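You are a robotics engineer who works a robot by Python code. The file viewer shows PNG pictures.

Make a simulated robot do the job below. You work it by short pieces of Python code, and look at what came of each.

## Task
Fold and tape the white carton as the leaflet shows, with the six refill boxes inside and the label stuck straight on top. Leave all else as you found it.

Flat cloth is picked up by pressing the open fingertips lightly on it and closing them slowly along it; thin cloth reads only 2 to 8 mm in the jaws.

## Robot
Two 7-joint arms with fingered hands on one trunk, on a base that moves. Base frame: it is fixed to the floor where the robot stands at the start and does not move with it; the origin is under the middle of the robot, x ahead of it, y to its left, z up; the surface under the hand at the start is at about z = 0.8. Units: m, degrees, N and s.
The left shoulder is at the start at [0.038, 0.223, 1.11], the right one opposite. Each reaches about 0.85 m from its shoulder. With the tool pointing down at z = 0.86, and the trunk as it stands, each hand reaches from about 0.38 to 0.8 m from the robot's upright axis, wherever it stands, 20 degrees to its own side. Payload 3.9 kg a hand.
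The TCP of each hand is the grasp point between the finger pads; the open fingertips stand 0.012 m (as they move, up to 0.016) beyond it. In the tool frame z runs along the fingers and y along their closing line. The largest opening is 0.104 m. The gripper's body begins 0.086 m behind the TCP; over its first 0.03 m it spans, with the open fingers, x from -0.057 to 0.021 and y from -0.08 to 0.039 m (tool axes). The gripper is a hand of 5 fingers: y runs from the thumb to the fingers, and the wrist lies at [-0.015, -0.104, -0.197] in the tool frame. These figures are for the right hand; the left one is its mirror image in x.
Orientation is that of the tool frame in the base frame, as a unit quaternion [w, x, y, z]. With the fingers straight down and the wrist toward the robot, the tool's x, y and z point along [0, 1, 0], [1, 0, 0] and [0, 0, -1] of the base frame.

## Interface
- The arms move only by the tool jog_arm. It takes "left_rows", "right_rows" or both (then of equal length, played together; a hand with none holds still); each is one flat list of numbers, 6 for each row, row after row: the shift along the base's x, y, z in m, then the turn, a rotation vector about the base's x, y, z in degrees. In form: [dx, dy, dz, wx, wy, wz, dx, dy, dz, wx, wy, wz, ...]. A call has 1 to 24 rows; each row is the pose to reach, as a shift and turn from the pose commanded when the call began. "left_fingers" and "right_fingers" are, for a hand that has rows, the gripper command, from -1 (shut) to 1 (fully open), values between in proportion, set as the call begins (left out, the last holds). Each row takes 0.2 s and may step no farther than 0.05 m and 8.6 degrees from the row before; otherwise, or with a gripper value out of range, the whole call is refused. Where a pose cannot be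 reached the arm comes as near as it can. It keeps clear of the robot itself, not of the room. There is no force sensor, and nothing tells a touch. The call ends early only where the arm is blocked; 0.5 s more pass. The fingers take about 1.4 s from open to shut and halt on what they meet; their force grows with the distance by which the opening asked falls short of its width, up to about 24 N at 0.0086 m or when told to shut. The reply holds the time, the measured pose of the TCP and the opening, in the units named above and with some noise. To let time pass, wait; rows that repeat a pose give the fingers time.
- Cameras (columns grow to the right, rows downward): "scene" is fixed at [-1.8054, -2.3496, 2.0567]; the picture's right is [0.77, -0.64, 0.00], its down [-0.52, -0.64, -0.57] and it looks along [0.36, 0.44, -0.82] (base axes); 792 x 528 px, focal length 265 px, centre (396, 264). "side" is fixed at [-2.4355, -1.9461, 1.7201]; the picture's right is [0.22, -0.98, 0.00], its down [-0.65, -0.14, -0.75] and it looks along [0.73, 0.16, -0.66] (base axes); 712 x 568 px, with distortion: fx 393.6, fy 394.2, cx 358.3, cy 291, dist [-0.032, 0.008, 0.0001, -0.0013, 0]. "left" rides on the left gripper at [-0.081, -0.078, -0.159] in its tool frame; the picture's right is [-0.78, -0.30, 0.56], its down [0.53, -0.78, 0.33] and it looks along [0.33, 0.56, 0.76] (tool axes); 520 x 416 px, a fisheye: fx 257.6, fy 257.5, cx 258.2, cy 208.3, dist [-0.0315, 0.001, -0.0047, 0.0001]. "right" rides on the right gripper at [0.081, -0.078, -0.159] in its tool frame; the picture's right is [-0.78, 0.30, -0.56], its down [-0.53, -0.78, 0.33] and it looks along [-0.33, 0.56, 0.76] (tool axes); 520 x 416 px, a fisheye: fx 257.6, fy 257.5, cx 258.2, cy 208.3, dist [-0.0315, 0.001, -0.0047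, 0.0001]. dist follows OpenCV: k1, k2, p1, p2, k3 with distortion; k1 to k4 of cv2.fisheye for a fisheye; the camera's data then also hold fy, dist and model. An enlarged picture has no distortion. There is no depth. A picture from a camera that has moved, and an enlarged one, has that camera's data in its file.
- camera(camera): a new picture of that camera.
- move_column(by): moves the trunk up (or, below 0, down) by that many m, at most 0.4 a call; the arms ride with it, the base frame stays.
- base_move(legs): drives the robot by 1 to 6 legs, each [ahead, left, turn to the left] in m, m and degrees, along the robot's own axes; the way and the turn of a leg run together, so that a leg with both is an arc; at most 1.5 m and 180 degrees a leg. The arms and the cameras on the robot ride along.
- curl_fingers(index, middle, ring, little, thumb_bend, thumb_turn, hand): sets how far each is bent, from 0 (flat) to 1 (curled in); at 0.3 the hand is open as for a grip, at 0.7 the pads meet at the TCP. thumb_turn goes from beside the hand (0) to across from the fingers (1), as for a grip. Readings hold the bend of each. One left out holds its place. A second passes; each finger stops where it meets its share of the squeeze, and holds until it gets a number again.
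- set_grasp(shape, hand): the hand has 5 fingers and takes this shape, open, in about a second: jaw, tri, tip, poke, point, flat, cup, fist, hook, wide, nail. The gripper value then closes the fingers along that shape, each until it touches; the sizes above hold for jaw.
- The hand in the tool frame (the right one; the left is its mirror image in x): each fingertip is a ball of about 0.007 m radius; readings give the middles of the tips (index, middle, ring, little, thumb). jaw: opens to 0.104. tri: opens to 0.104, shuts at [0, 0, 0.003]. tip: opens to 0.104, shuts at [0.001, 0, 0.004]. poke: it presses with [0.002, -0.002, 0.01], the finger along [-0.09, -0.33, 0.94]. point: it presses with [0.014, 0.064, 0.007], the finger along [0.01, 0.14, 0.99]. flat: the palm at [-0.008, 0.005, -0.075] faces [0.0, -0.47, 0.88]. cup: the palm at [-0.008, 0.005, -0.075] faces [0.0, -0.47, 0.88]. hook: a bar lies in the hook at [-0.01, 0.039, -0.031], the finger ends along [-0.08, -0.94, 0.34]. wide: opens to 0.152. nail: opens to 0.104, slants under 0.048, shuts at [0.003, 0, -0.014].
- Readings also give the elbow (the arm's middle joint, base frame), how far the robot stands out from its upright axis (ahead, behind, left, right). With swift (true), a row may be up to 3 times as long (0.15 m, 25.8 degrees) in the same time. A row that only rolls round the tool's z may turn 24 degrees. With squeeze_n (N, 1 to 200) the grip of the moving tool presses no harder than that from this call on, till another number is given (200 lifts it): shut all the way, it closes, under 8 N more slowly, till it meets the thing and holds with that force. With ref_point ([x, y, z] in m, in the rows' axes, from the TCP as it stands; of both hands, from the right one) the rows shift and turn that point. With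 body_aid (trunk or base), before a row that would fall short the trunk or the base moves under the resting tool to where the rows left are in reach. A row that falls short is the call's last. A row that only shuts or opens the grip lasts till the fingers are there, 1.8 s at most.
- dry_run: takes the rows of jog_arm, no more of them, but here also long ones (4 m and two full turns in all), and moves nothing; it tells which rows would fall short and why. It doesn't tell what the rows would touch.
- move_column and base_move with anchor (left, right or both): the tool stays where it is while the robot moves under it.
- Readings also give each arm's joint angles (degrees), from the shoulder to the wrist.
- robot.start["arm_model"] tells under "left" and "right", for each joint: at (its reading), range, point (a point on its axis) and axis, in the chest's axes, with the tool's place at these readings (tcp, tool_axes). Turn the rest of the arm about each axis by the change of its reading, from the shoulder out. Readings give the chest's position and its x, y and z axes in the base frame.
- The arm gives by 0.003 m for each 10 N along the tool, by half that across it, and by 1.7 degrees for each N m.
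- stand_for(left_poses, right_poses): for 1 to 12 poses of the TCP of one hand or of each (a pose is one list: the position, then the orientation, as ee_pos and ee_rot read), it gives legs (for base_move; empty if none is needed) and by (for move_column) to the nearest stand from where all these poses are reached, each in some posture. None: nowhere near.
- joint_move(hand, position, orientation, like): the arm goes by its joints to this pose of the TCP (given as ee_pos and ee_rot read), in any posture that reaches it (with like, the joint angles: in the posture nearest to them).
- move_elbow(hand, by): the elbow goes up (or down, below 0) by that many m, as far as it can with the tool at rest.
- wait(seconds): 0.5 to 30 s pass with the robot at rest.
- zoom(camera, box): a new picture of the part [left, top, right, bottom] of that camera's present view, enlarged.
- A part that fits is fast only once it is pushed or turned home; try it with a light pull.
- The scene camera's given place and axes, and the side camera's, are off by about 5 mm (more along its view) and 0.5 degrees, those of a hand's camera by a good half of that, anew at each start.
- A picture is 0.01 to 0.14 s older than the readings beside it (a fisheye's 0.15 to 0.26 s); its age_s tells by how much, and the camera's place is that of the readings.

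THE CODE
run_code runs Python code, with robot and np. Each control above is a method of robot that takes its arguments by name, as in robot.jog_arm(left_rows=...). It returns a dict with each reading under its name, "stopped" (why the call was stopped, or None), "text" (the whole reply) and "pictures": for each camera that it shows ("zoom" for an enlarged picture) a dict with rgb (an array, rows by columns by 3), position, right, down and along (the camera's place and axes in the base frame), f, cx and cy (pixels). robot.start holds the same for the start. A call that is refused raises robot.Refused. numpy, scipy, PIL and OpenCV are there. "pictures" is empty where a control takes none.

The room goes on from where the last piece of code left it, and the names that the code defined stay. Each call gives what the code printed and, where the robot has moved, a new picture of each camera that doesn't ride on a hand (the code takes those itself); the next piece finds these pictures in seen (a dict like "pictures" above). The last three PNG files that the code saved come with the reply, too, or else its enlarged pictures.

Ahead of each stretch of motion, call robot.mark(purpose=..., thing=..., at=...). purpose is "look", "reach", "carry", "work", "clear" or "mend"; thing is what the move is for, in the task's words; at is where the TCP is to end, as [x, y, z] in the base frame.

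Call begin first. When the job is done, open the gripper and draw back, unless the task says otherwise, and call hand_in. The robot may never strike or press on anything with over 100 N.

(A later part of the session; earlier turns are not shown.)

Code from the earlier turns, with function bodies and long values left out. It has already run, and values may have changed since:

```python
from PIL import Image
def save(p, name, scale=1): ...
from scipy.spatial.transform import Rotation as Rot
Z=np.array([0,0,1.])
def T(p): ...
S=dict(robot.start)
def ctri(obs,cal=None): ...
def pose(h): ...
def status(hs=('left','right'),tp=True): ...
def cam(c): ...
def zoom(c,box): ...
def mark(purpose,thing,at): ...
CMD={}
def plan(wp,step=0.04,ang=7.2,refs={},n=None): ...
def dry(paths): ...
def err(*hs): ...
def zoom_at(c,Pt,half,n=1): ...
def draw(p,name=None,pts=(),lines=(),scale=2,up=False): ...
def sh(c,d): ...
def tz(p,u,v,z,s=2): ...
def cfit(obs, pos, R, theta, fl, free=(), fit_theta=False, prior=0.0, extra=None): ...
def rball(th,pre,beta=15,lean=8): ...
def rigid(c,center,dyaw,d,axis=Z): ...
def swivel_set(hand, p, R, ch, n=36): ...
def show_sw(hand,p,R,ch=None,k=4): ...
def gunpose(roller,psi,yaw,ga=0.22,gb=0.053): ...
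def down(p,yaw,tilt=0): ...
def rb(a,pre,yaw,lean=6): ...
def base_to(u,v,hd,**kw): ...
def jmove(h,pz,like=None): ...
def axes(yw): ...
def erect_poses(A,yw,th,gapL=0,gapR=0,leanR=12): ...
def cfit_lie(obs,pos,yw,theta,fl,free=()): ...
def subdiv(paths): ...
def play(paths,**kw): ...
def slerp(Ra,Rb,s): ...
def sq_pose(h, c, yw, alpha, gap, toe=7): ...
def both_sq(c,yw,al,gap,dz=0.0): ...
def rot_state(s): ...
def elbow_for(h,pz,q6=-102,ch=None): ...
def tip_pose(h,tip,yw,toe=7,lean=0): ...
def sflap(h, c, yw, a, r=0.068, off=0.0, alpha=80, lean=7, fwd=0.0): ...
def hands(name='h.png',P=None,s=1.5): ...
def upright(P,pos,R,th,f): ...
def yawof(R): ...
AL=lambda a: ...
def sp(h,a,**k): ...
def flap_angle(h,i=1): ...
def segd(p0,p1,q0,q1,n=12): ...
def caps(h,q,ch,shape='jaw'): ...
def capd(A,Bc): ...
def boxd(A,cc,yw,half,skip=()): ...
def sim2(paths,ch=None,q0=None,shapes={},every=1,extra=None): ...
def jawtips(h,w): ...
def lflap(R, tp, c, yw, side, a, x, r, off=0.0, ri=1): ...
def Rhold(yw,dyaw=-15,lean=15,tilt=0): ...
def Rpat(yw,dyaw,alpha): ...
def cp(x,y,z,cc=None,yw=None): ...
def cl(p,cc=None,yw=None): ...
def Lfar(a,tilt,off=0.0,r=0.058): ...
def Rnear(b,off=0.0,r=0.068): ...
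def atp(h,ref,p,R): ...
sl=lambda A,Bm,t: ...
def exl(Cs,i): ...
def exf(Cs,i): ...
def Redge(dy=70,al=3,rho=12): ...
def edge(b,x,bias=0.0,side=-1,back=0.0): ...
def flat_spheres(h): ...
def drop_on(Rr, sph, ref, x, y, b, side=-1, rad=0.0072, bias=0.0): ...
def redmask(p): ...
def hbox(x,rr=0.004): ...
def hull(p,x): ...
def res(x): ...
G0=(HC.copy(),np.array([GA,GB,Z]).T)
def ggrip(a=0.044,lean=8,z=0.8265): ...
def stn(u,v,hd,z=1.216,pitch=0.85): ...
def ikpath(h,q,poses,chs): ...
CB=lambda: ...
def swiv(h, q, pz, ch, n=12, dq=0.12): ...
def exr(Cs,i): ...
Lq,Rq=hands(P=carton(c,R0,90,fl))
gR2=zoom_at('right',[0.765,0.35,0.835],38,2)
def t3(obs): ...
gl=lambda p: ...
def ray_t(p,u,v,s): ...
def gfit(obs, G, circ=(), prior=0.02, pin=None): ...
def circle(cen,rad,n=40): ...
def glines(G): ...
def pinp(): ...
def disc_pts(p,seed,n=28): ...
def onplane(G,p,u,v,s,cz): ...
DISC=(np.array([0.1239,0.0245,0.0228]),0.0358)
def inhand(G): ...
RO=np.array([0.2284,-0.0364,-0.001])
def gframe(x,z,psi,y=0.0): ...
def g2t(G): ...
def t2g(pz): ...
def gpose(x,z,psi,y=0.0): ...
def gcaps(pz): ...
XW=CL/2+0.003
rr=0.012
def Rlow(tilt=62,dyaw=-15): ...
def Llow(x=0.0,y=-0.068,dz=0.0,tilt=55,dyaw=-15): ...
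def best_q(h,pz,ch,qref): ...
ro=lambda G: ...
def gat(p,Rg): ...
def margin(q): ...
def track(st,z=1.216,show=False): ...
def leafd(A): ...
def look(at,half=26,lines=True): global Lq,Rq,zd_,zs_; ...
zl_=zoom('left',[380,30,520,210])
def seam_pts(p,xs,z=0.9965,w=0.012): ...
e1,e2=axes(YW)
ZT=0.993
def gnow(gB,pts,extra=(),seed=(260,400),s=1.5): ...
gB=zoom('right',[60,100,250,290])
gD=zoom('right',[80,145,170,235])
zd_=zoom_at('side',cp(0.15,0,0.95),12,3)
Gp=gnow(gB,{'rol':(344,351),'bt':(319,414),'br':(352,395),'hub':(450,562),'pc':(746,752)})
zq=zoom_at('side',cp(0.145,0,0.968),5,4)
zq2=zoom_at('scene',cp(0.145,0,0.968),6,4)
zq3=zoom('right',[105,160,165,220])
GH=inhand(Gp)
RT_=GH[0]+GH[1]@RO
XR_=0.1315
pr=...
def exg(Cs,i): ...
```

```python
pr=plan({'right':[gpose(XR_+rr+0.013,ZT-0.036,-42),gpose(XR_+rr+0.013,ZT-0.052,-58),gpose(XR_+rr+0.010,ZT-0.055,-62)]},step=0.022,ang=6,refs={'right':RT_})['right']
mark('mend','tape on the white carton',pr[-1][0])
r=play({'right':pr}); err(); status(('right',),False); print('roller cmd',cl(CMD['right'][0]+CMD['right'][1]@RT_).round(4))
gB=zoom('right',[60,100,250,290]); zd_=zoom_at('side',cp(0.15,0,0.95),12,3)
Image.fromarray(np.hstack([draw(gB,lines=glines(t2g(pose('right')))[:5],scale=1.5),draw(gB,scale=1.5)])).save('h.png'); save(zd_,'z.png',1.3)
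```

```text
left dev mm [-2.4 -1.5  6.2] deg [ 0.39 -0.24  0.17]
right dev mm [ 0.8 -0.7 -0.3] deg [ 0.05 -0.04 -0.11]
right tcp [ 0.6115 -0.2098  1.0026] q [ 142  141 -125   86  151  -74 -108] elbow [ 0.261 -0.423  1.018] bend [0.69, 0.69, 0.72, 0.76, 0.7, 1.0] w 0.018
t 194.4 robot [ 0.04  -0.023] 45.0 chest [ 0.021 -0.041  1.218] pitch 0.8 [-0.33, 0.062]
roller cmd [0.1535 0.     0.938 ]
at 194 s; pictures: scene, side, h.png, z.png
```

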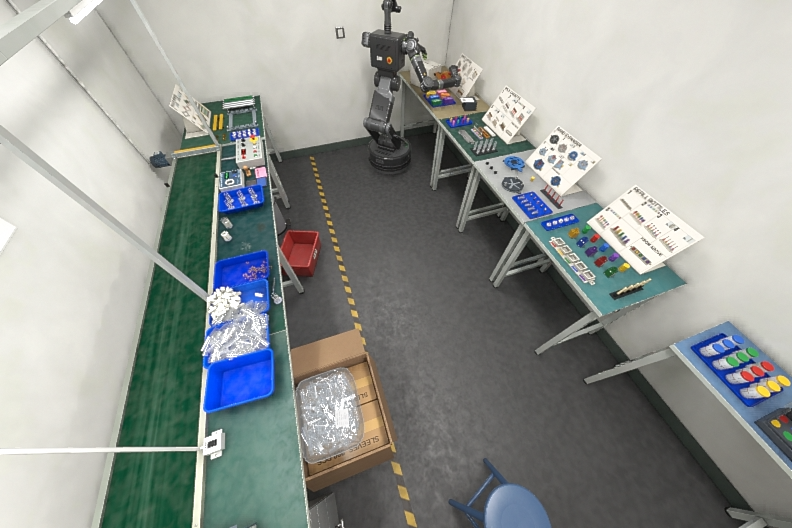

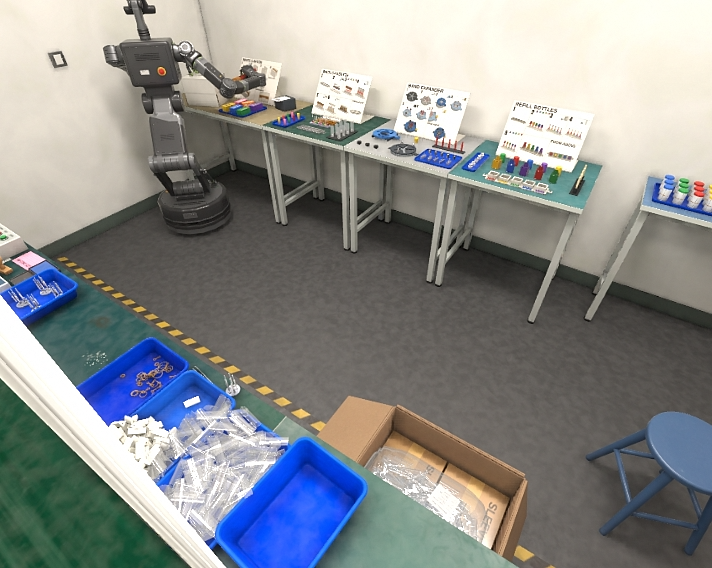

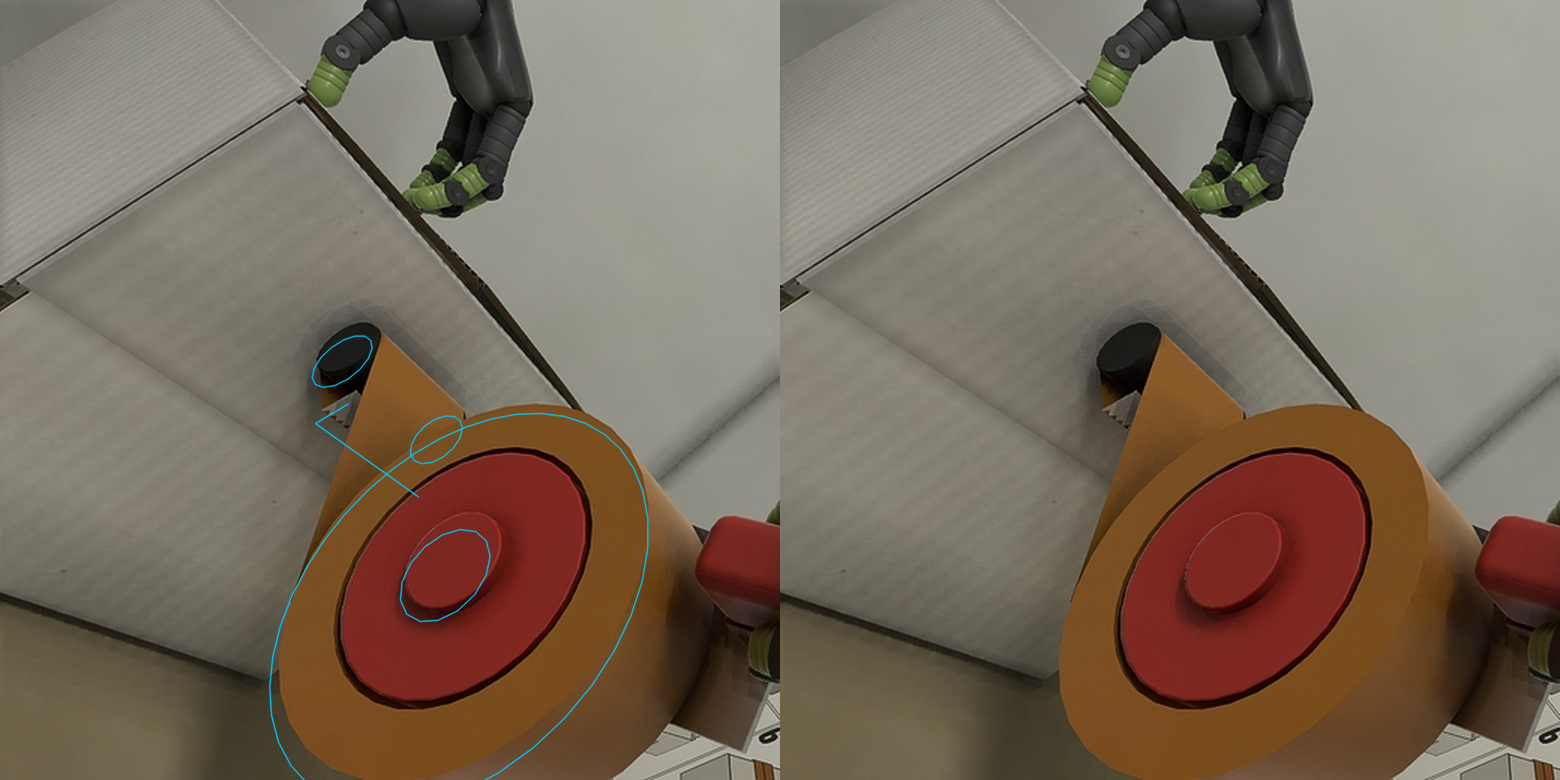

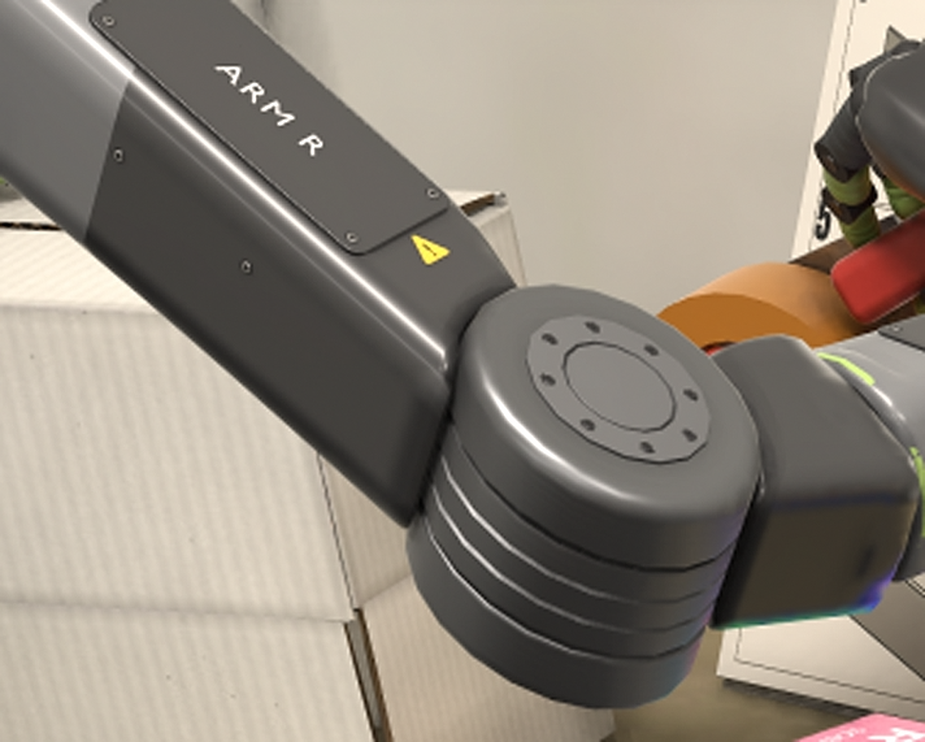

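```python
def gforce():
    p,Rr=pose('right'); d=(p-CMD['right'][0]); w=Rot.from_matrix(Rr@CMD['right'][1].T).as_rotvec(); A=np.array([e1,e2,Z])
    print('dev carton mm',(A@d*1000).round(1),'rot',np.degrees(A@w).round(2),'roller cmd',cl(CMD['right'][0]+CMD['right'][1]@RT_).round(4),'meas',cl(p+Rr@RT_).round(4))
pr=[gpose(XR_+rr+d,ZT-0.055,-62) for d in (0.006,0.002,-0.002,-0.005,-0.006)]
mark('work','tape on the white carton',pr[-1][0])
r=play({'right':pr}); err('left'); gforce()
gB=zoom('right',[60,100,250,290]); gD=zoom('right',[90,145,170,225])
Image.fromarray(np.hstack([draw(gB,scale=1.5),draw(gD,scale=1.5)])).save('h.png')
```

```text
left dev mm [-2.6 -1.6  6.2] deg [ 0.71 -0.18  0.02]
dev carton mm [ 4.  -1.2 -1.8] rot [ 0.   -1.   -0.43] roller cmd [0.1375 0.     0.938 ] meas [0.1426 0.0001 0.9331]
at 196 s; pictures: scene, side, h.png
```

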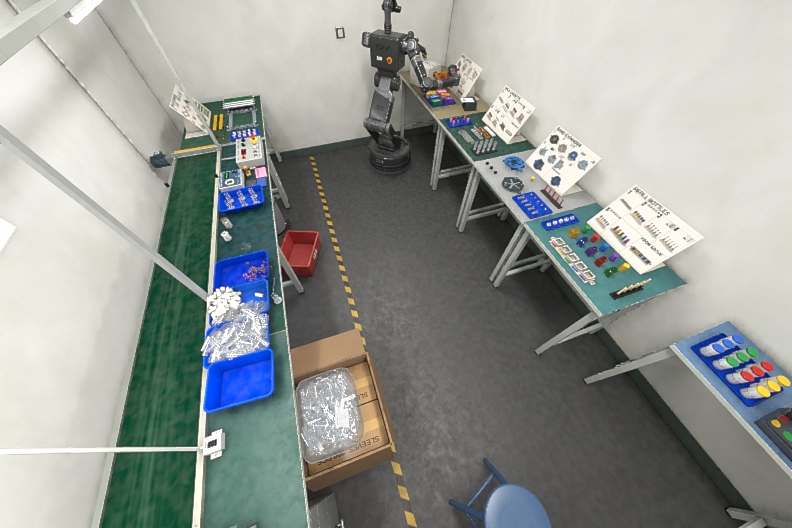

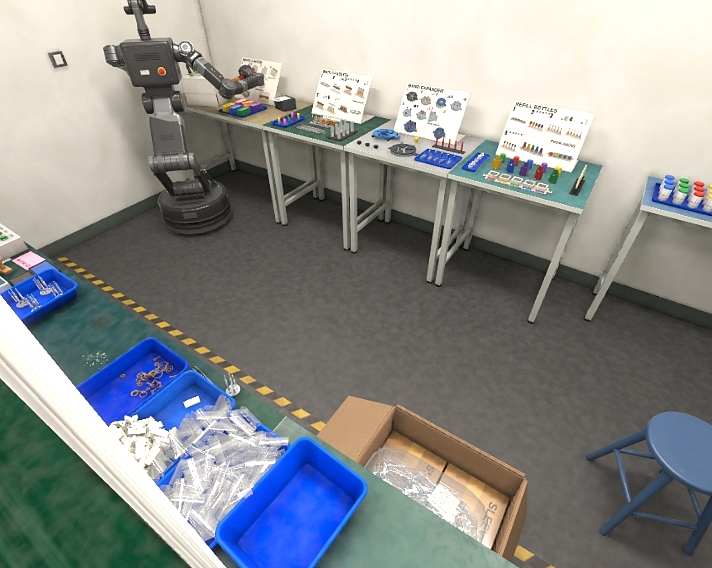

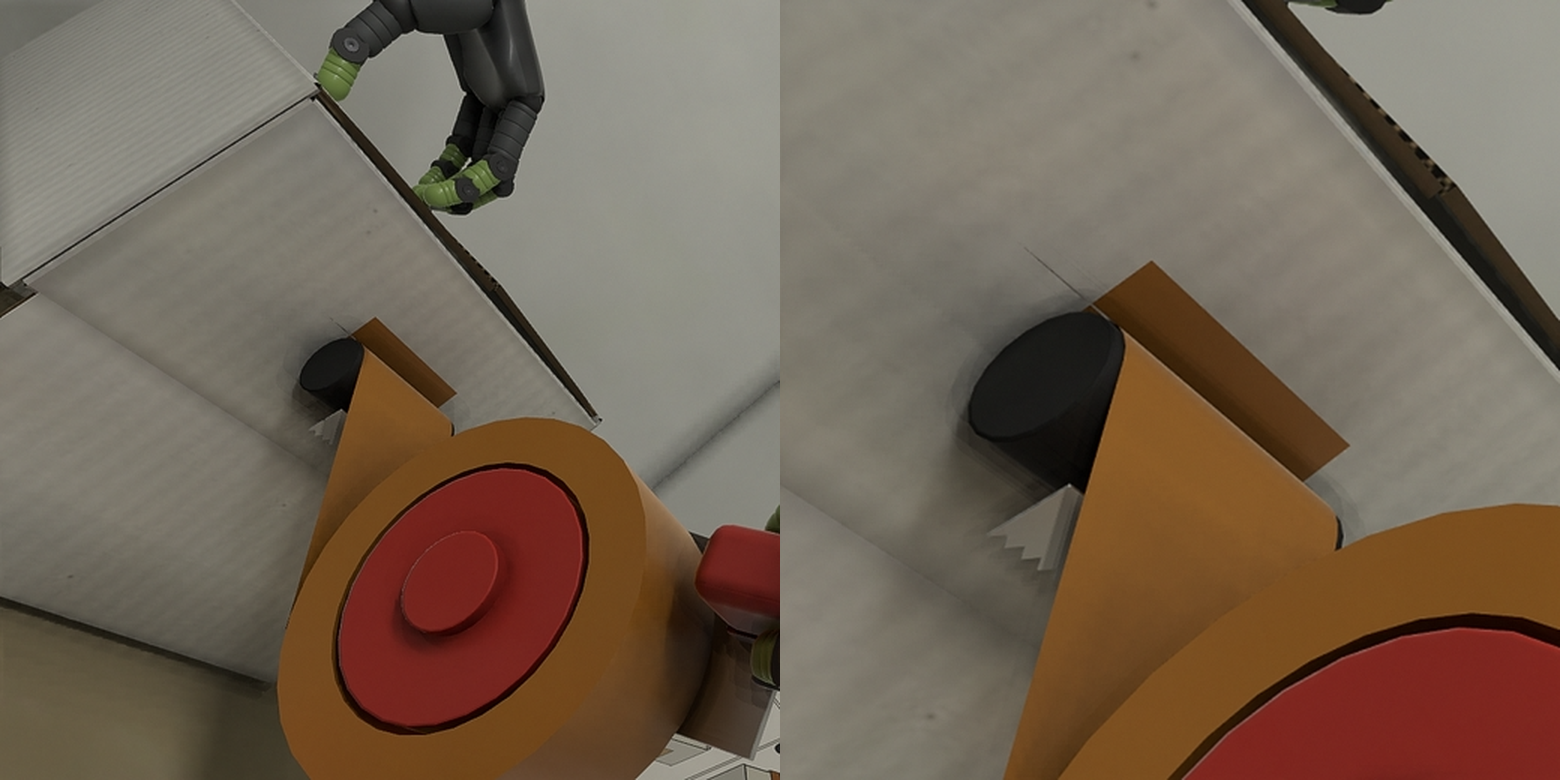

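```python
def onwall(p,u,v,s,x):
    o,d=ray_t(p,u,v,s); t=(x-cl(o)[0])/(d@e1); return cl(o+t*d)
for n,(u,v) in dict(upnear=(372,261),upfar=(570,446),lownear=(308,306),lowfar=(528,478),line0=(245,248),edge=(455,3),edge2=(779,378),crease=(3,487)).items(): print(n,onwall(gD,u,v,1.5,0.132).round(4))
Gp=gnow(gB,{'rol':(331,366),'bt':(307,430),'br':(341,409),'hub':(448,582),'pc':(753,760)})
zs_=zoom_at('scene',cp(0.135,0,0.94),8,4); save(zs_,'z2.png',1.2); status(('right',),False)
```

```text
upnear [ 0.132  -0.023   0.9537]
upfar [0.132  0.0246 0.9539]
lownear [ 0.132  -0.0231  0.9424]
lowfar [0.132  0.0246 0.945 ]
line0 [ 0.132  -0.0356  0.9427]
edge [ 0.132  -0.047   0.9887]
edge2 [0.132  0.0404 0.9889]
crease [ 0.132  -0.0278  0.8949]
res [0.3 0.2 0.3 0.4 0.6] [ 0.3 -0.2 -0.1 -0.1 -0.  -0.  -0.1  0.1 -0.5 -0.4 -0.7  0.4  0.4 -0.2 -0.5 -0.3 -0. ]
turn in hand [-1.4 -0.3  1.2] roller [0.1447 0.     0.933 ] axes [[-0.864, 0.001, -0.503], [0.503, 0.02, -0.864], [0.009, -1.0, -0.018]]
right tcp [ 0.605  -0.1984  1.0011] q [ 142  142 -125   90  149  -72 -108] elbow [ 0.254 -0.423  1.021] bend [0.7, 0.7, 0.72, 0.76, 0.7, 1.0] w 0.0178
t 195.8 robot [ 0.04  -0.023] 44.9 chest [ 0.021 -0.043  1.218] pitch 0.7 [-0.33, 0.062]
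at 196 s; pictures: z2.png
```

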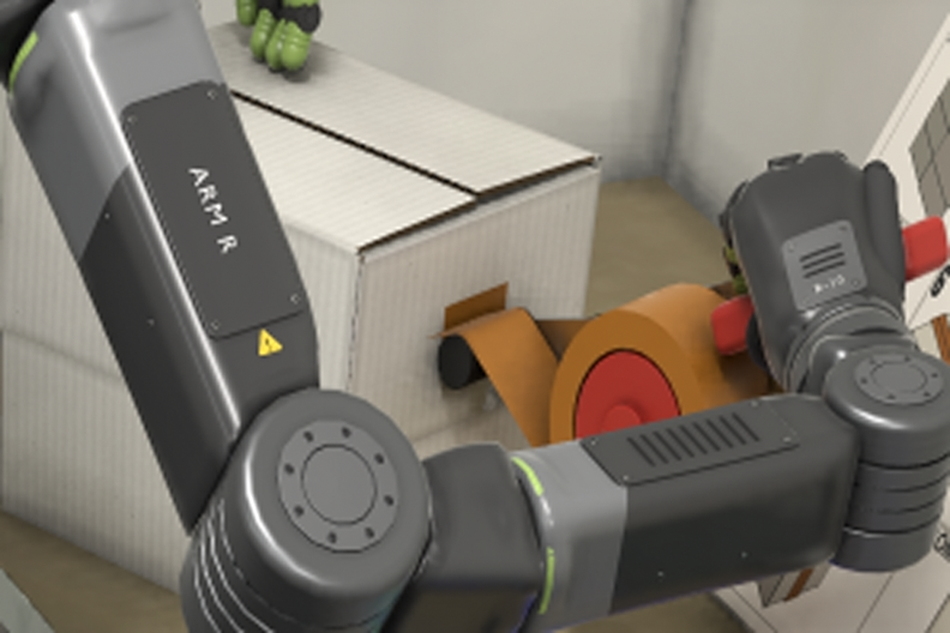

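```python
pr=[gpose(XR_+rr-0.0065,ZT-0.055+d,-62) for d in (0.005,0.013,0.022,0.030,0.034)]
mark('work','tape on the white carton',pr[-1][0])
r=play({'right':pr}); err('left'); gforce()
gB=zoom('right',[60,100,250,290]); gD=zoom('right',[80,145,170,235])
Image.fromarray(np.hstack([draw(gB,scale=1.5),draw(gD,scale=1.5)])).save('h.png')
zs_=zoom_at('scene',cp(0.135,0,0.95),8,4); save(zs_,'z2.png',1.2)
```

```text
left dev mm [-2.7 -1.4  6.2] deg [ 0.56 -0.22  0.01]
dev carton mm [ 2.2 -0.6  0.1] rot [-0.17 -1.26 -0.17] roller cmd [0.137 0.    0.972] meas [ 0.1407 -0.0003  0.9683]
at 197 s; pictures: scene, side, h.png, z2.png
```

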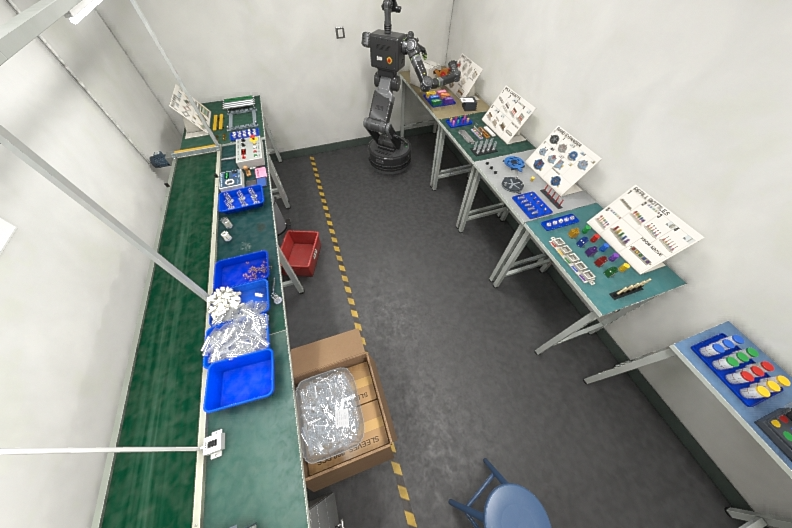

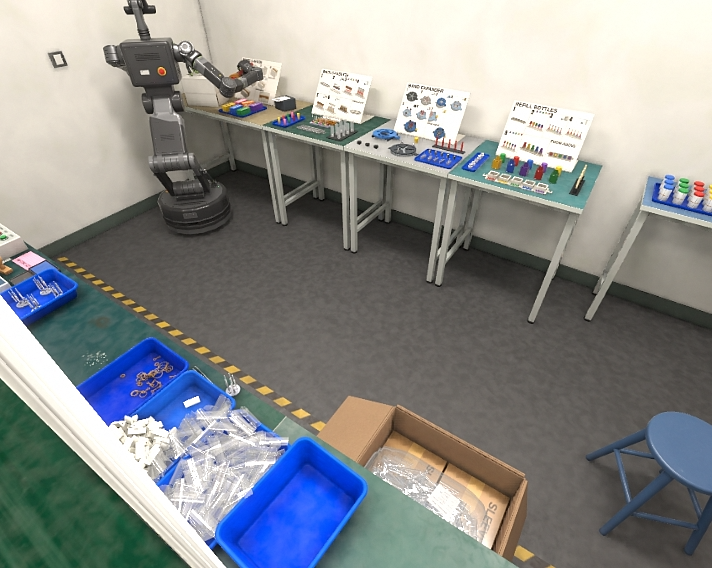

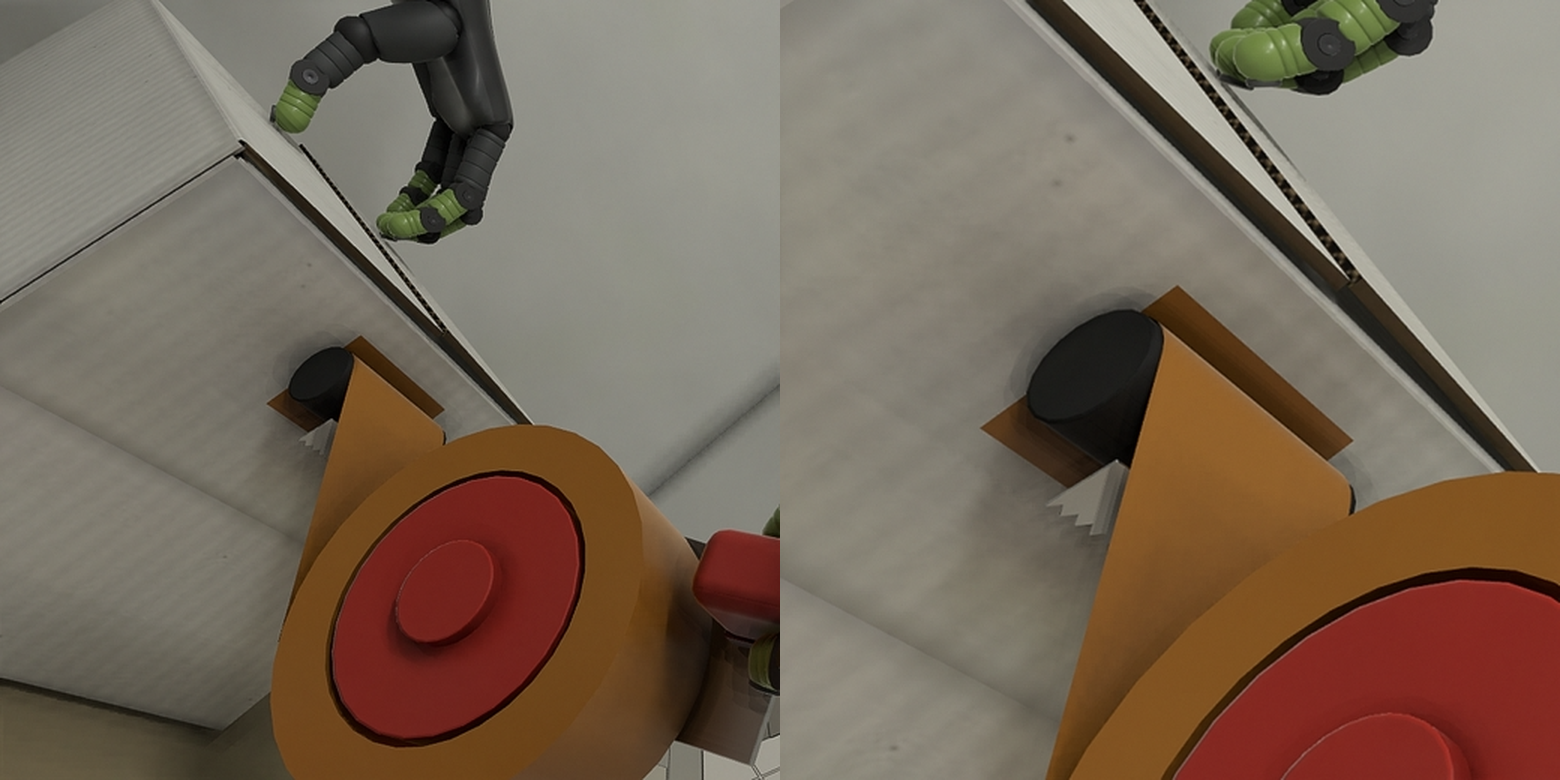

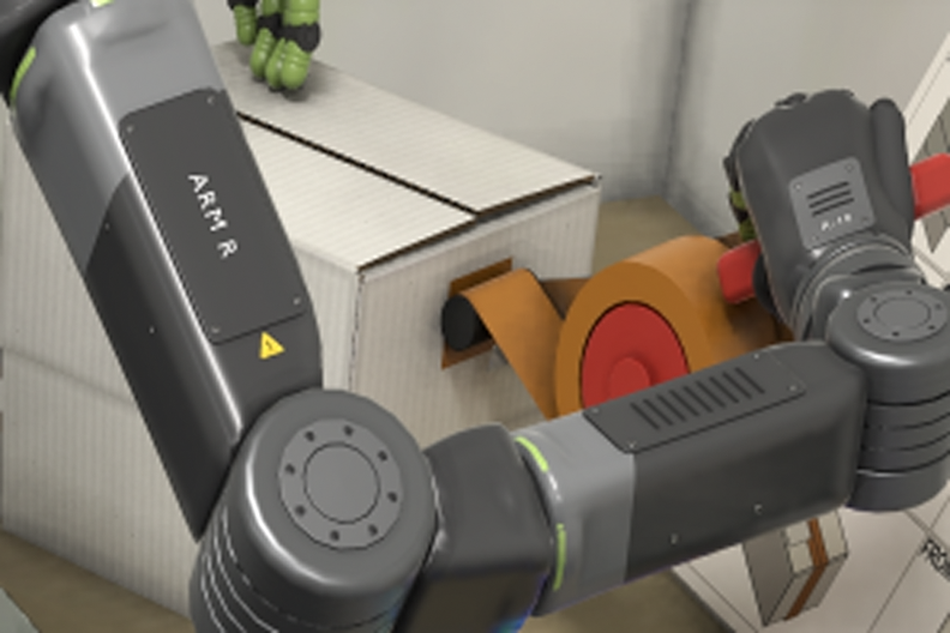

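```python
for n,(u,v) in dict(upnear=(398,286),upfar=(573,441),lownear=(201,428)).items(): print(n,onwall(gD,u,v,1.5,0.132).round(4))
Gp=gnow(gB,{'rol':(320,374),'bt':(299,440),'br':(332,418),'hub':(444,591),'pc':(752,767)})
GH=inhand(Gp); RT_=GH[0]+GH[1]@RO; gforce(); Gc=t2g(CMD['right']); print('psi now',np.degrees(np.arctan2(Gc[1][:,0]@e1,-Gc[1][2,0])))
def corner(nu,psi,ov,side=1,zc=0.9885,xc=0.126,y=0.0):
    n=np.radians(nu); rad=0.006+rr-ov; return gpose(side*(xc+rad*np.cos(n)),zc+rad*np.sin(n),psi,y)
pr=[gpose(0.1405,0.972,-58),gpose(0.1405,0.980,-56),corner(0,-53,0.0035)]+[corner(nu,ps,0.0035) for nu,ps in ((11,-46),(22,-39),(33,-32),(44,-25),(55,-18),(66,-11),(78,-4),(90,3))]+[gpose(x,0.9945+rr-0.0035,ps) for x,ps in ((0.118,7),(0.108,9),(0.100,10))]
def exg(Cs,i):
    G=gcaps(pr[i]); return 'gun-left %.3f'%capd(Cs['left'],G)[0]
pr2=[gpose(x,0.9945+rr-0.0035,10) for x in (0.07,0.04,0.01)]; pr_=pr; pr=pr+pr2
sim2({'right':pr},every=2,extra=exg); pr=pr_
```

```text
upnear [ 0.132  -0.0232  0.9758]
upfar [0.132  0.0241 0.9759]
lownear [ 0.132  -0.0232  0.9361]
res [0.6 0.3 0.3 0.4 0.5] [ 0.2 -0.1 -0.2 -0.1  0.3 -0.1 -0.2  0.  -0.4 -0.3 -0.4  0.4  0.  -0.4 -0.2 -0.1]
turn in hand [-1.2 -0.4  2.2] roller [ 0.1446 -0.0023  0.9592] axes [[-0.853, -0.006, -0.522], [0.522, 0.017, -0.853], [0.014, -1.0, -0.011]]
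dev carton mm [ 2.2 -0.6  0.1] rot [-0.17 -1.26 -0.17] roller cmd [ 0.1407 -0.002   0.9629] meas [ 0.1446 -0.0023  0.9592]
psi now -59.779535310729955
0 r [ 138  140 -120   97  149  -66 -101] e0.000 el[ 0.25 -0.44  1.03]  | 0.236 cam-upper gun-left 0.181
2 r [ 133  137 -114  103  147  -63  -96] e0.000 el[ 0.26 -0.45  1.05]  | 0.236 cam-upper gun-left 0.177
4 r [ 124  132 -103  113  138  -56  -87] e0.000 el[ 0.27 -0.47  1.1 ]  | 0.236 cam-upper gun-left 0.175
6 r [113 125 -89 123 126 -52 -73] e0.000 el[ 0.29 -0.48  1.15]  | 0.228 cam-fing gun-left 0.171
8 r [104 114 -74 130 110 -55 -53] e0.000 el[ 0.34 -0.47  1.2 ]  | 0.176 cam-palm gun-left 0.167
10 r [ 99  97 -63 135  94 -70 -35] e0.000 el[ 0.42 -0.42  1.22]  | 0.118 cam-palm gun-left 0.161
12 r [ 99  85 -61 136  87 -80 -25] e0.000 el[ 0.47 -0.37  1.23]  | 0.082 cam-palm gun-left 0.142
14 r [ 99  75 -62 136  82 -84 -17] e0.000 el[ 0.5  -0.32  1.24]  | 0.054 cam-palm gun-left 0.104
16 r [100  61 -65 133  76 -89  -8] e0.000 el[ 0.52 -0.25  1.25]  | 0.036 cam-palm gun-left 0.046
at 197 s; pictures: none, as the robot has not moved
```

```python
pr=pr[:-1]+[gpose(x,0.9945+rr-0.0035,ps) for x,ps in ((0.098,10),(0.09,10),(0.087,10))]
mark('work','tape on the white carton',pr[-1][0])
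r=play({'right':pr}); err('left'); gforce(); status(('right',),False)
def tlook(at,half=12):
    global gB,zs_,zd_,zl_,Lq
    gB=zoom('right',[60,100,250,290]); Lq=cam('left')
    Image.fromarray(np.hstack([draw(gB,scale=1.5),draw(Lq,scale=780/416)[:780]])).save('h.png')
    zs_=zoom_at('scene',at,half,4); save(zs_,'z2.png',1.2); zd_=zoom_at('side',at,half*1.4,3); save(zd_,'z.png',1.3)
tlook(cp(0.10,0,0.99))
```

```text
left dev mm [-2.   0.5  4.2] deg [0.27 0.22 0.11]
dev carton mm [-0.8 -0.5  3.7] rot [ 0.19  0.43 -0.09] roller cmd [ 0.087 -0.     1.003] meas [0.0848 0.0001 1.0066]
right tcp [0.5136 0.0251 1.1945] q [100  80 -62 136  85 -83 -20] elbow [ 0.483 -0.338  1.24 ] bend [0.71, 0.71, 0.72, 0.76, 0.7, 1.0] w 0.0172
t 200.5 robot [ 0.04  -0.023] 45.0 chest [ 0.02  -0.04   1.218] pitch 0.8 [-0.33, 0.062]
at 201 s; pictures: scene, side, h.png, z2.png, z.png
```

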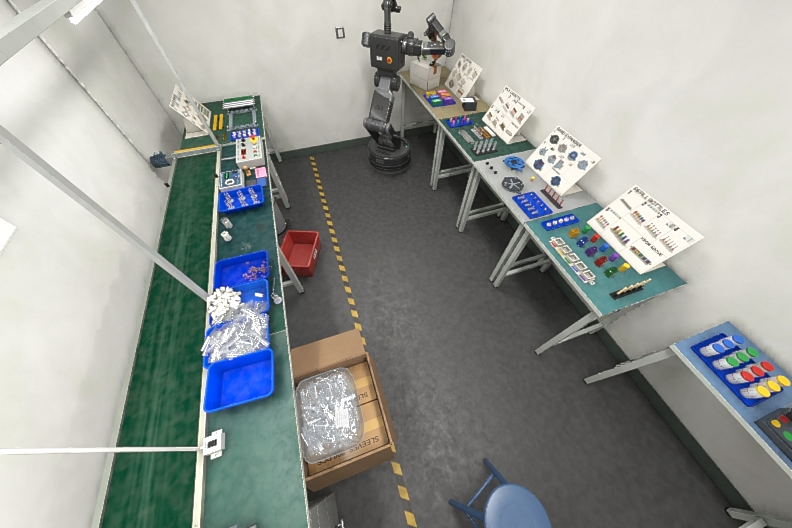

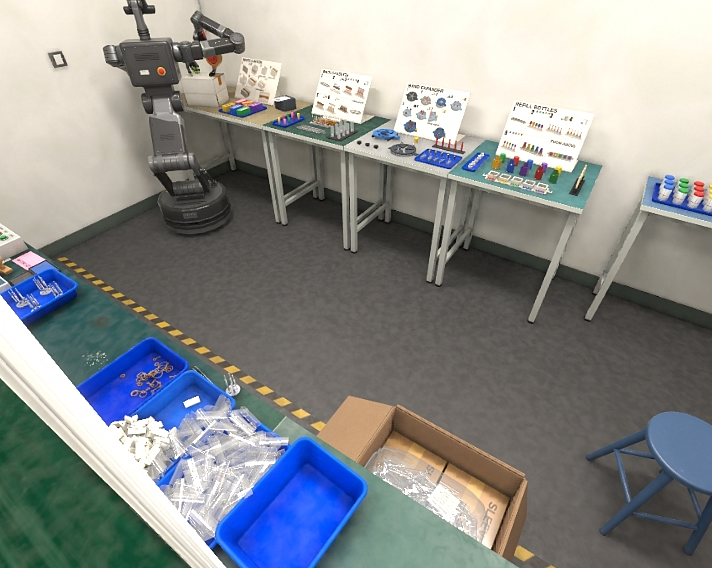

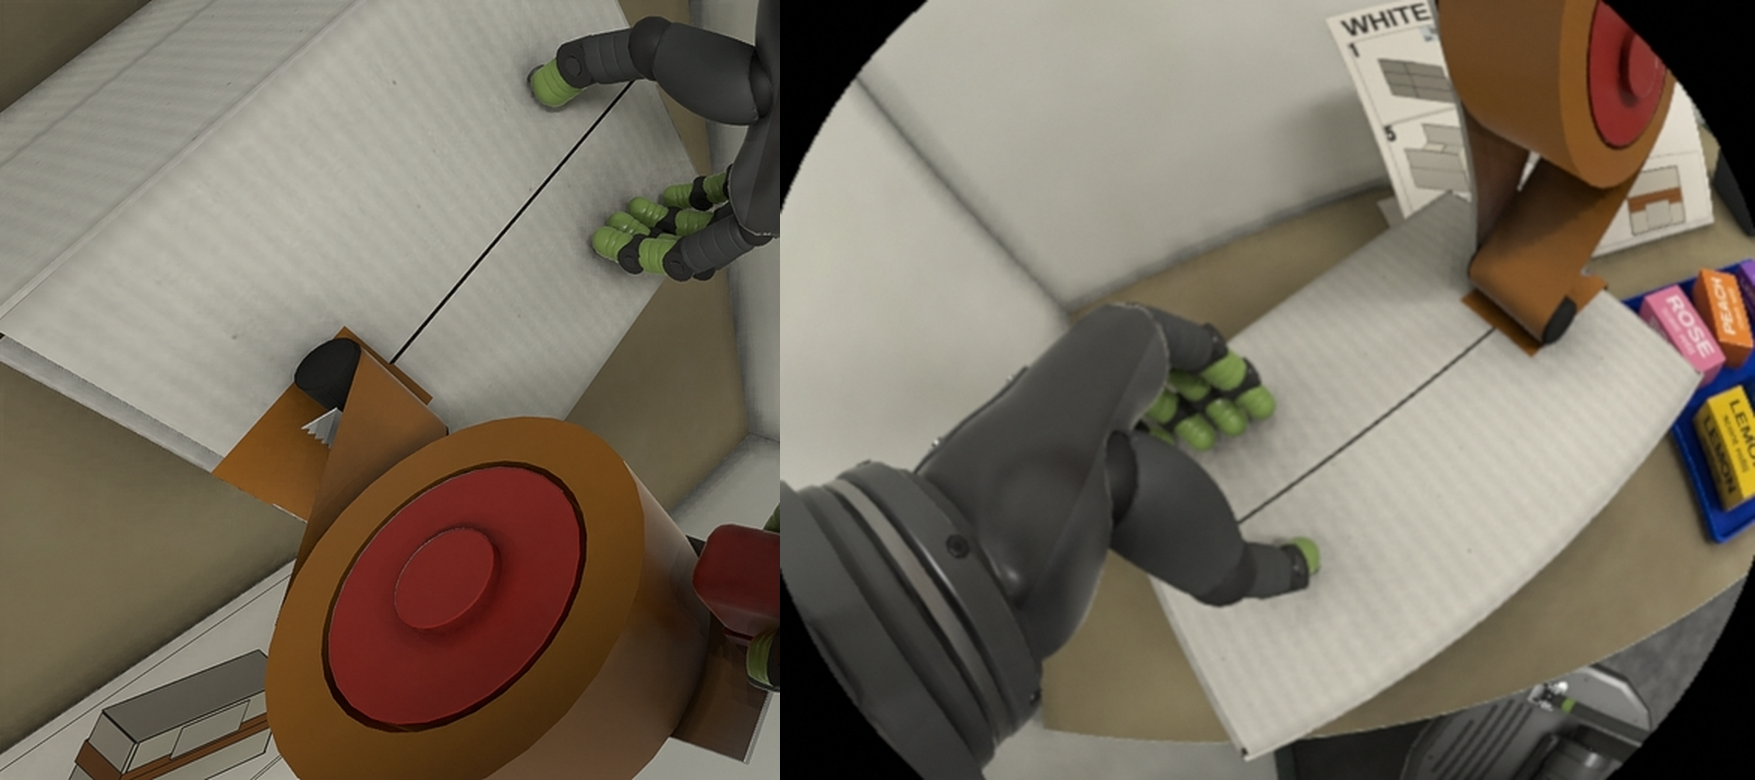

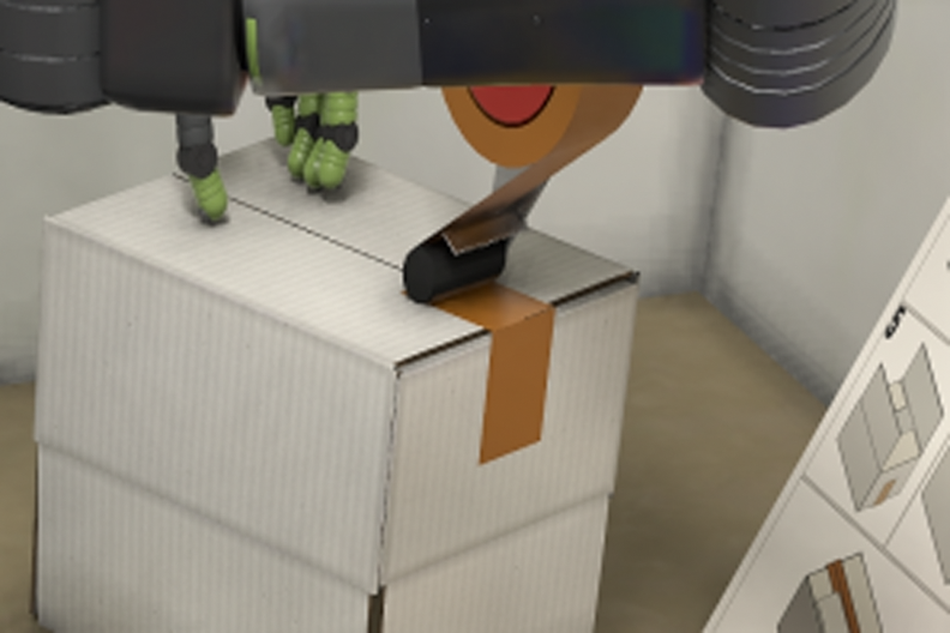

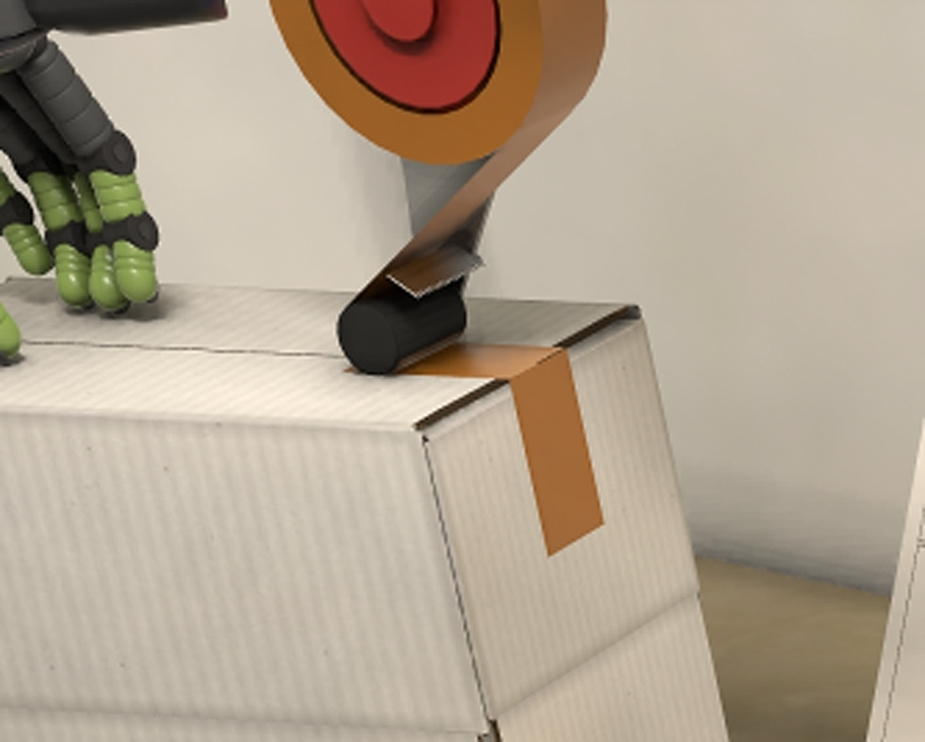

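```python
Gp=gnow(gB,{'rol':(327,367),'bt':(302,428),'br':(336,408),'hub':(444,578),'pc':(747,762)})
print(seam_pts(Lq,np.arange(-0.075,0.06,0.025),z=0.9945).round(4).T)
print('tape lead edge',[cl(tz(Lq,u-780,v,0.9945,780/416)).round(4) for u,v in ((1462,298),(1535,354))],[cl(tz(gB,u,v,0.9945,1.5)).round(4) for u,v in ((345,326),(432,399),(213,470))])
GH=inhand(Gp); RT_=GH[0]+GH[1]@RO; gforce()
ZR=cl(CMD['right'][0]+CMD['right'][1]@RT_)[2]; print(ZR)
JT=np.array(S['left_fingertips'])
def Llow(x=-0.02,y=-0.070,dz=0.0,tilt=40,dyaw=-18):
    Rr=Rlow(tilt,dyaw); return atp('left',JT[1],cp(x,y,0.9945+0.008+dz),Rr)
L2=Llow(); print(cl(L2[0]+JT@L2[1].T).round(3).tolist())
pr=[gpose(x,ZR,10) for x in (0.082,0.070,0.055,0.041,0.031,0.027)]
cur=CMD['left']; wl=[sh(cur,0.016*Z-0.002*e2),atp('left',JT[1],cp(-0.04,-0.03,1.028),sl(cur[1],L2[1],0.55)),Llow(dz=0.012),Llow(dz=-0.002)]
pl=plan({'left':wl},step=0.025,ang=7,refs={'left':JT[1]})['left']
q1=sim2({'right':pr},every=5)
def exl(Cs,i): return 'gun %.3f tips z %.3f'%(capd(Cs['left'],gcaps(pr[-1]))[0],(pl[i][0]+JT@pl[i][1].T)[:,2].min())+str(cl(pl[i][0]+pl[i][1]@JT[4]).round(3))
q2=sim2({'left':pl},q0=q1,extra=exl)
```

```text
res [0.4 0.5 0.4 0.7 0.4] [ 0.2 -0.4 -0.  -0.1 -0.1  0.3  0.2 -0.1 -0.1 -0.2 -0.1  0.  -0.2  0.  -0.4 -0.1 -0.1]
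turn in hand [ 1.8 -0.1 -0.6] roller [ 0.0819 -0.0011  1.0052] axes [[0.156, 0.001, -0.988], [0.987, -0.034, 0.156], [-0.033, -0.999, -0.006]]
[[-0.075  -0.05   -0.025   0.      0.025   0.05  ]
 [-0.0026 -0.0025 -0.0023 -0.002  -0.002  -0.0019]
 [61.543  52.7119 67.7285 67.0742 77.0488 58.1621]]
tape lead edge [array([0.0645, 0.022 , 0.9945]), array([ 0.0664, -0.0252,  0.9945])] [array([ 0.064 , -0.0252,  0.9945]), array([0.0636, 0.0222, 0.9945]), array([ 0.129 , -0.0253,  0.9945])]
dev carton mm [-0.8 -0.5  3.7] rot [ 0.19  0.43 -0.09] roller cmd [ 0.0841 -0.0012  1.0016] meas [ 0.0819 -0.0011  1.0052]
1.0015880225823528
[[-0.005, -0.076, 1.002], [-0.02, -0.07, 1.002], [-0.036, -0.067, 1.006], [-0.052, -0.069, 1.017], [-0.029, -0.126, 0.959]]
0 r [ 99  79 -63 135  85 -82 -23] e0.000 el[ 0.49 -0.34  1.24]  | 0.062 cam-palm 
5 r [100  66 -65 134  80 -86 -14] e0.000 el[ 0.52 -0.27  1.25]  | 0.038 cam-palm 
0 l [ 67   4 -69  97  46 -73  53] e0.000 el[0.1  0.36 1.09]  | 0.034 cam-palm gun 0.063 tips z 1.008[-0.067 -0.033  1.009]
1 l [ 67   5 -69 102  43 -75  56] e0.000 el[0.1  0.37 1.09]  | 0.045 cam-palm gun 0.056 tips z 1.019[-0.065 -0.047  1.019]
2 l [ 65   6 -72 110  34 -76  61] e0.000 el[0.09 0.37 1.08]  | 0.063 palm-fing gun 0.051 tips z 1.015[-0.059 -0.067  1.015]
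3 l [ 63   7 -76 117  24 -76  65] e0.000 el[0.08 0.37 1.07]  | 0.070 palm-fing gun 0.049 tips z 1.009[-0.053 -0.084  1.009]
4 l [ 61   8 -80 122  13 -78  68] e0.000 el[0.07 0.36 1.06]  | 0.082 palm-fing gun 0.048 tips z 1.002[-0.047 -0.098  1.002]
5 l [ 58   8 -85 125   1 -79  70] e0.000 el[0.07 0.36 1.04]  | 0.098 palm-fing gun 0.050 tips z 0.993[-0.04  -0.111  0.993]
6 l [ 56   8 -90 126 -11 -79  71] e0.000 el[0.06 0.35 1.03]  | 0.116 palm-palm gun 0.054 tips z 0.983[-0.033 -0.121  0.983]
7 l [ 53   8 -95 125 -20 -78  73] e0.000 el[0.05 0.34 1.02]  | 0.136 cam-upper gun 0.056 tips z 0.966[-0.029 -0.126  0.966]
8 l [ 52   8 -96 124 -21 -77  74] e0.000 el[0.05 0.34 1.01]  | 0.142 cam-upper gun 0.054 tips z 0.957[-0.029 -0.126  0.957]
at 201 s; pictures: none, as the robot has not moved
```

```python
import inspect
status(); gforce()
print('pr',len(pr['right']) if isinstance(pr,dict) else len(pr), 'pl', len(pl['left']) if isinstance(pl,dict) else len(pl))
print(type(pr),type(pl))
for q_ in (pl['left'] if isinstance(pl,dict) else pl):
    print(cl(q_[0]).round(3), [cl(q_[0]+q_[1]@(np.array(t)*[-1,1,1])).round(3).tolist() for t in (JT[1],JT[4])])
print(JT)
tlook(cp(0.0,0,0.99),14)
```

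```text
left tcp [0.4579 0.1497 1.0078] q [ 67   4 -69  97  45 -74  53] elbow [0.1   0.366 1.091] bend [0.49, 0.48, 0.48, 0.49, 0.5, 1.0] w 0.055
   tips [[0.4929, 0.1493, 1.0074], [0.4916, 0.1647, 1.0034], [0.4895, 0.1814, 1.003], [0.4877, 0.1989, 1.0114], [0.4225, 0.1445, 1.004]]
right tcp [0.5136 0.0251 1.1945] q [100  80 -62 136  85 -83 -20] elbow [ 0.483 -0.338  1.24 ] bend [0.71, 0.71, 0.72, 0.76, 0.7, 1.0] w 0.0172
   tips [[0.5075, 0.0294, 1.1852], [0.5206, 0.037, 1.1998], [0.528, 0.0376, 1.2129], [0.5287, 0.0322, 1.2368], [0.5242, 0.0044, 1.1965]]
t 200.5 robot [ 0.04  -0.023] 45.0 chest [ 0.02  -0.04   1.218] pitch 0.8 [-0.33, 0.062]
dev carton mm [-0.8 -0.5  3.7] rot [ 0.19  0.43 -0.09] roller cmd [ 0.0841 -0.0012  1.0016] meas [ 0.0819 -0.0011  1.0052]
pr 6 pl 9
<class 'list'> <class 'list'>
[-0.059  0.002  1.013] [[-0.04, 0.034, 1.014], [-0.065, -0.034, 1.01]]
[-0.056 -0.012  1.024] [[-0.038, 0.02, 1.027], [-0.062, -0.047, 1.019]]
[-0.05  -0.033  1.024] [[-0.032, -0.001, 1.03], [-0.057, -0.067, 1.015]]
[-0.045 -0.051  1.022] [[-0.026, -0.02, 1.031], [-0.051, -0.084, 1.009]]
[-0.038 -0.068  1.018] [[-0.02, -0.038, 1.03], [-0.045, -0.099, 1.002]]
[-0.031 -0.082  1.013] [[-0.012, -0.054, 1.028], [-0.038, -0.112, 0.993]]
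[-0.024 -0.094  1.005] [[-0.005, -0.068, 1.024], [-0.031, -0.122, 0.983]]
[-0.019 -0.101  0.99 ] [[-0.0, -0.076, 1.01], [-0.026, -0.127, 0.966]]
[-0.019 -0.101  0.981] [[-0.0, -0.076, 1.0], [-0.026, -0.127, 0.957]]
[[-0.0055  0.0343  0.0038]
 [ 0.0104  0.0354  0.0039]
 [ 0.0268  0.0362  0.    ]
 [ 0.0416  0.0379 -0.0125]
 [ 0.0013 -0.0359  0.0015]]
at 201 s; pictures: h.png, z2.png, z.png
```

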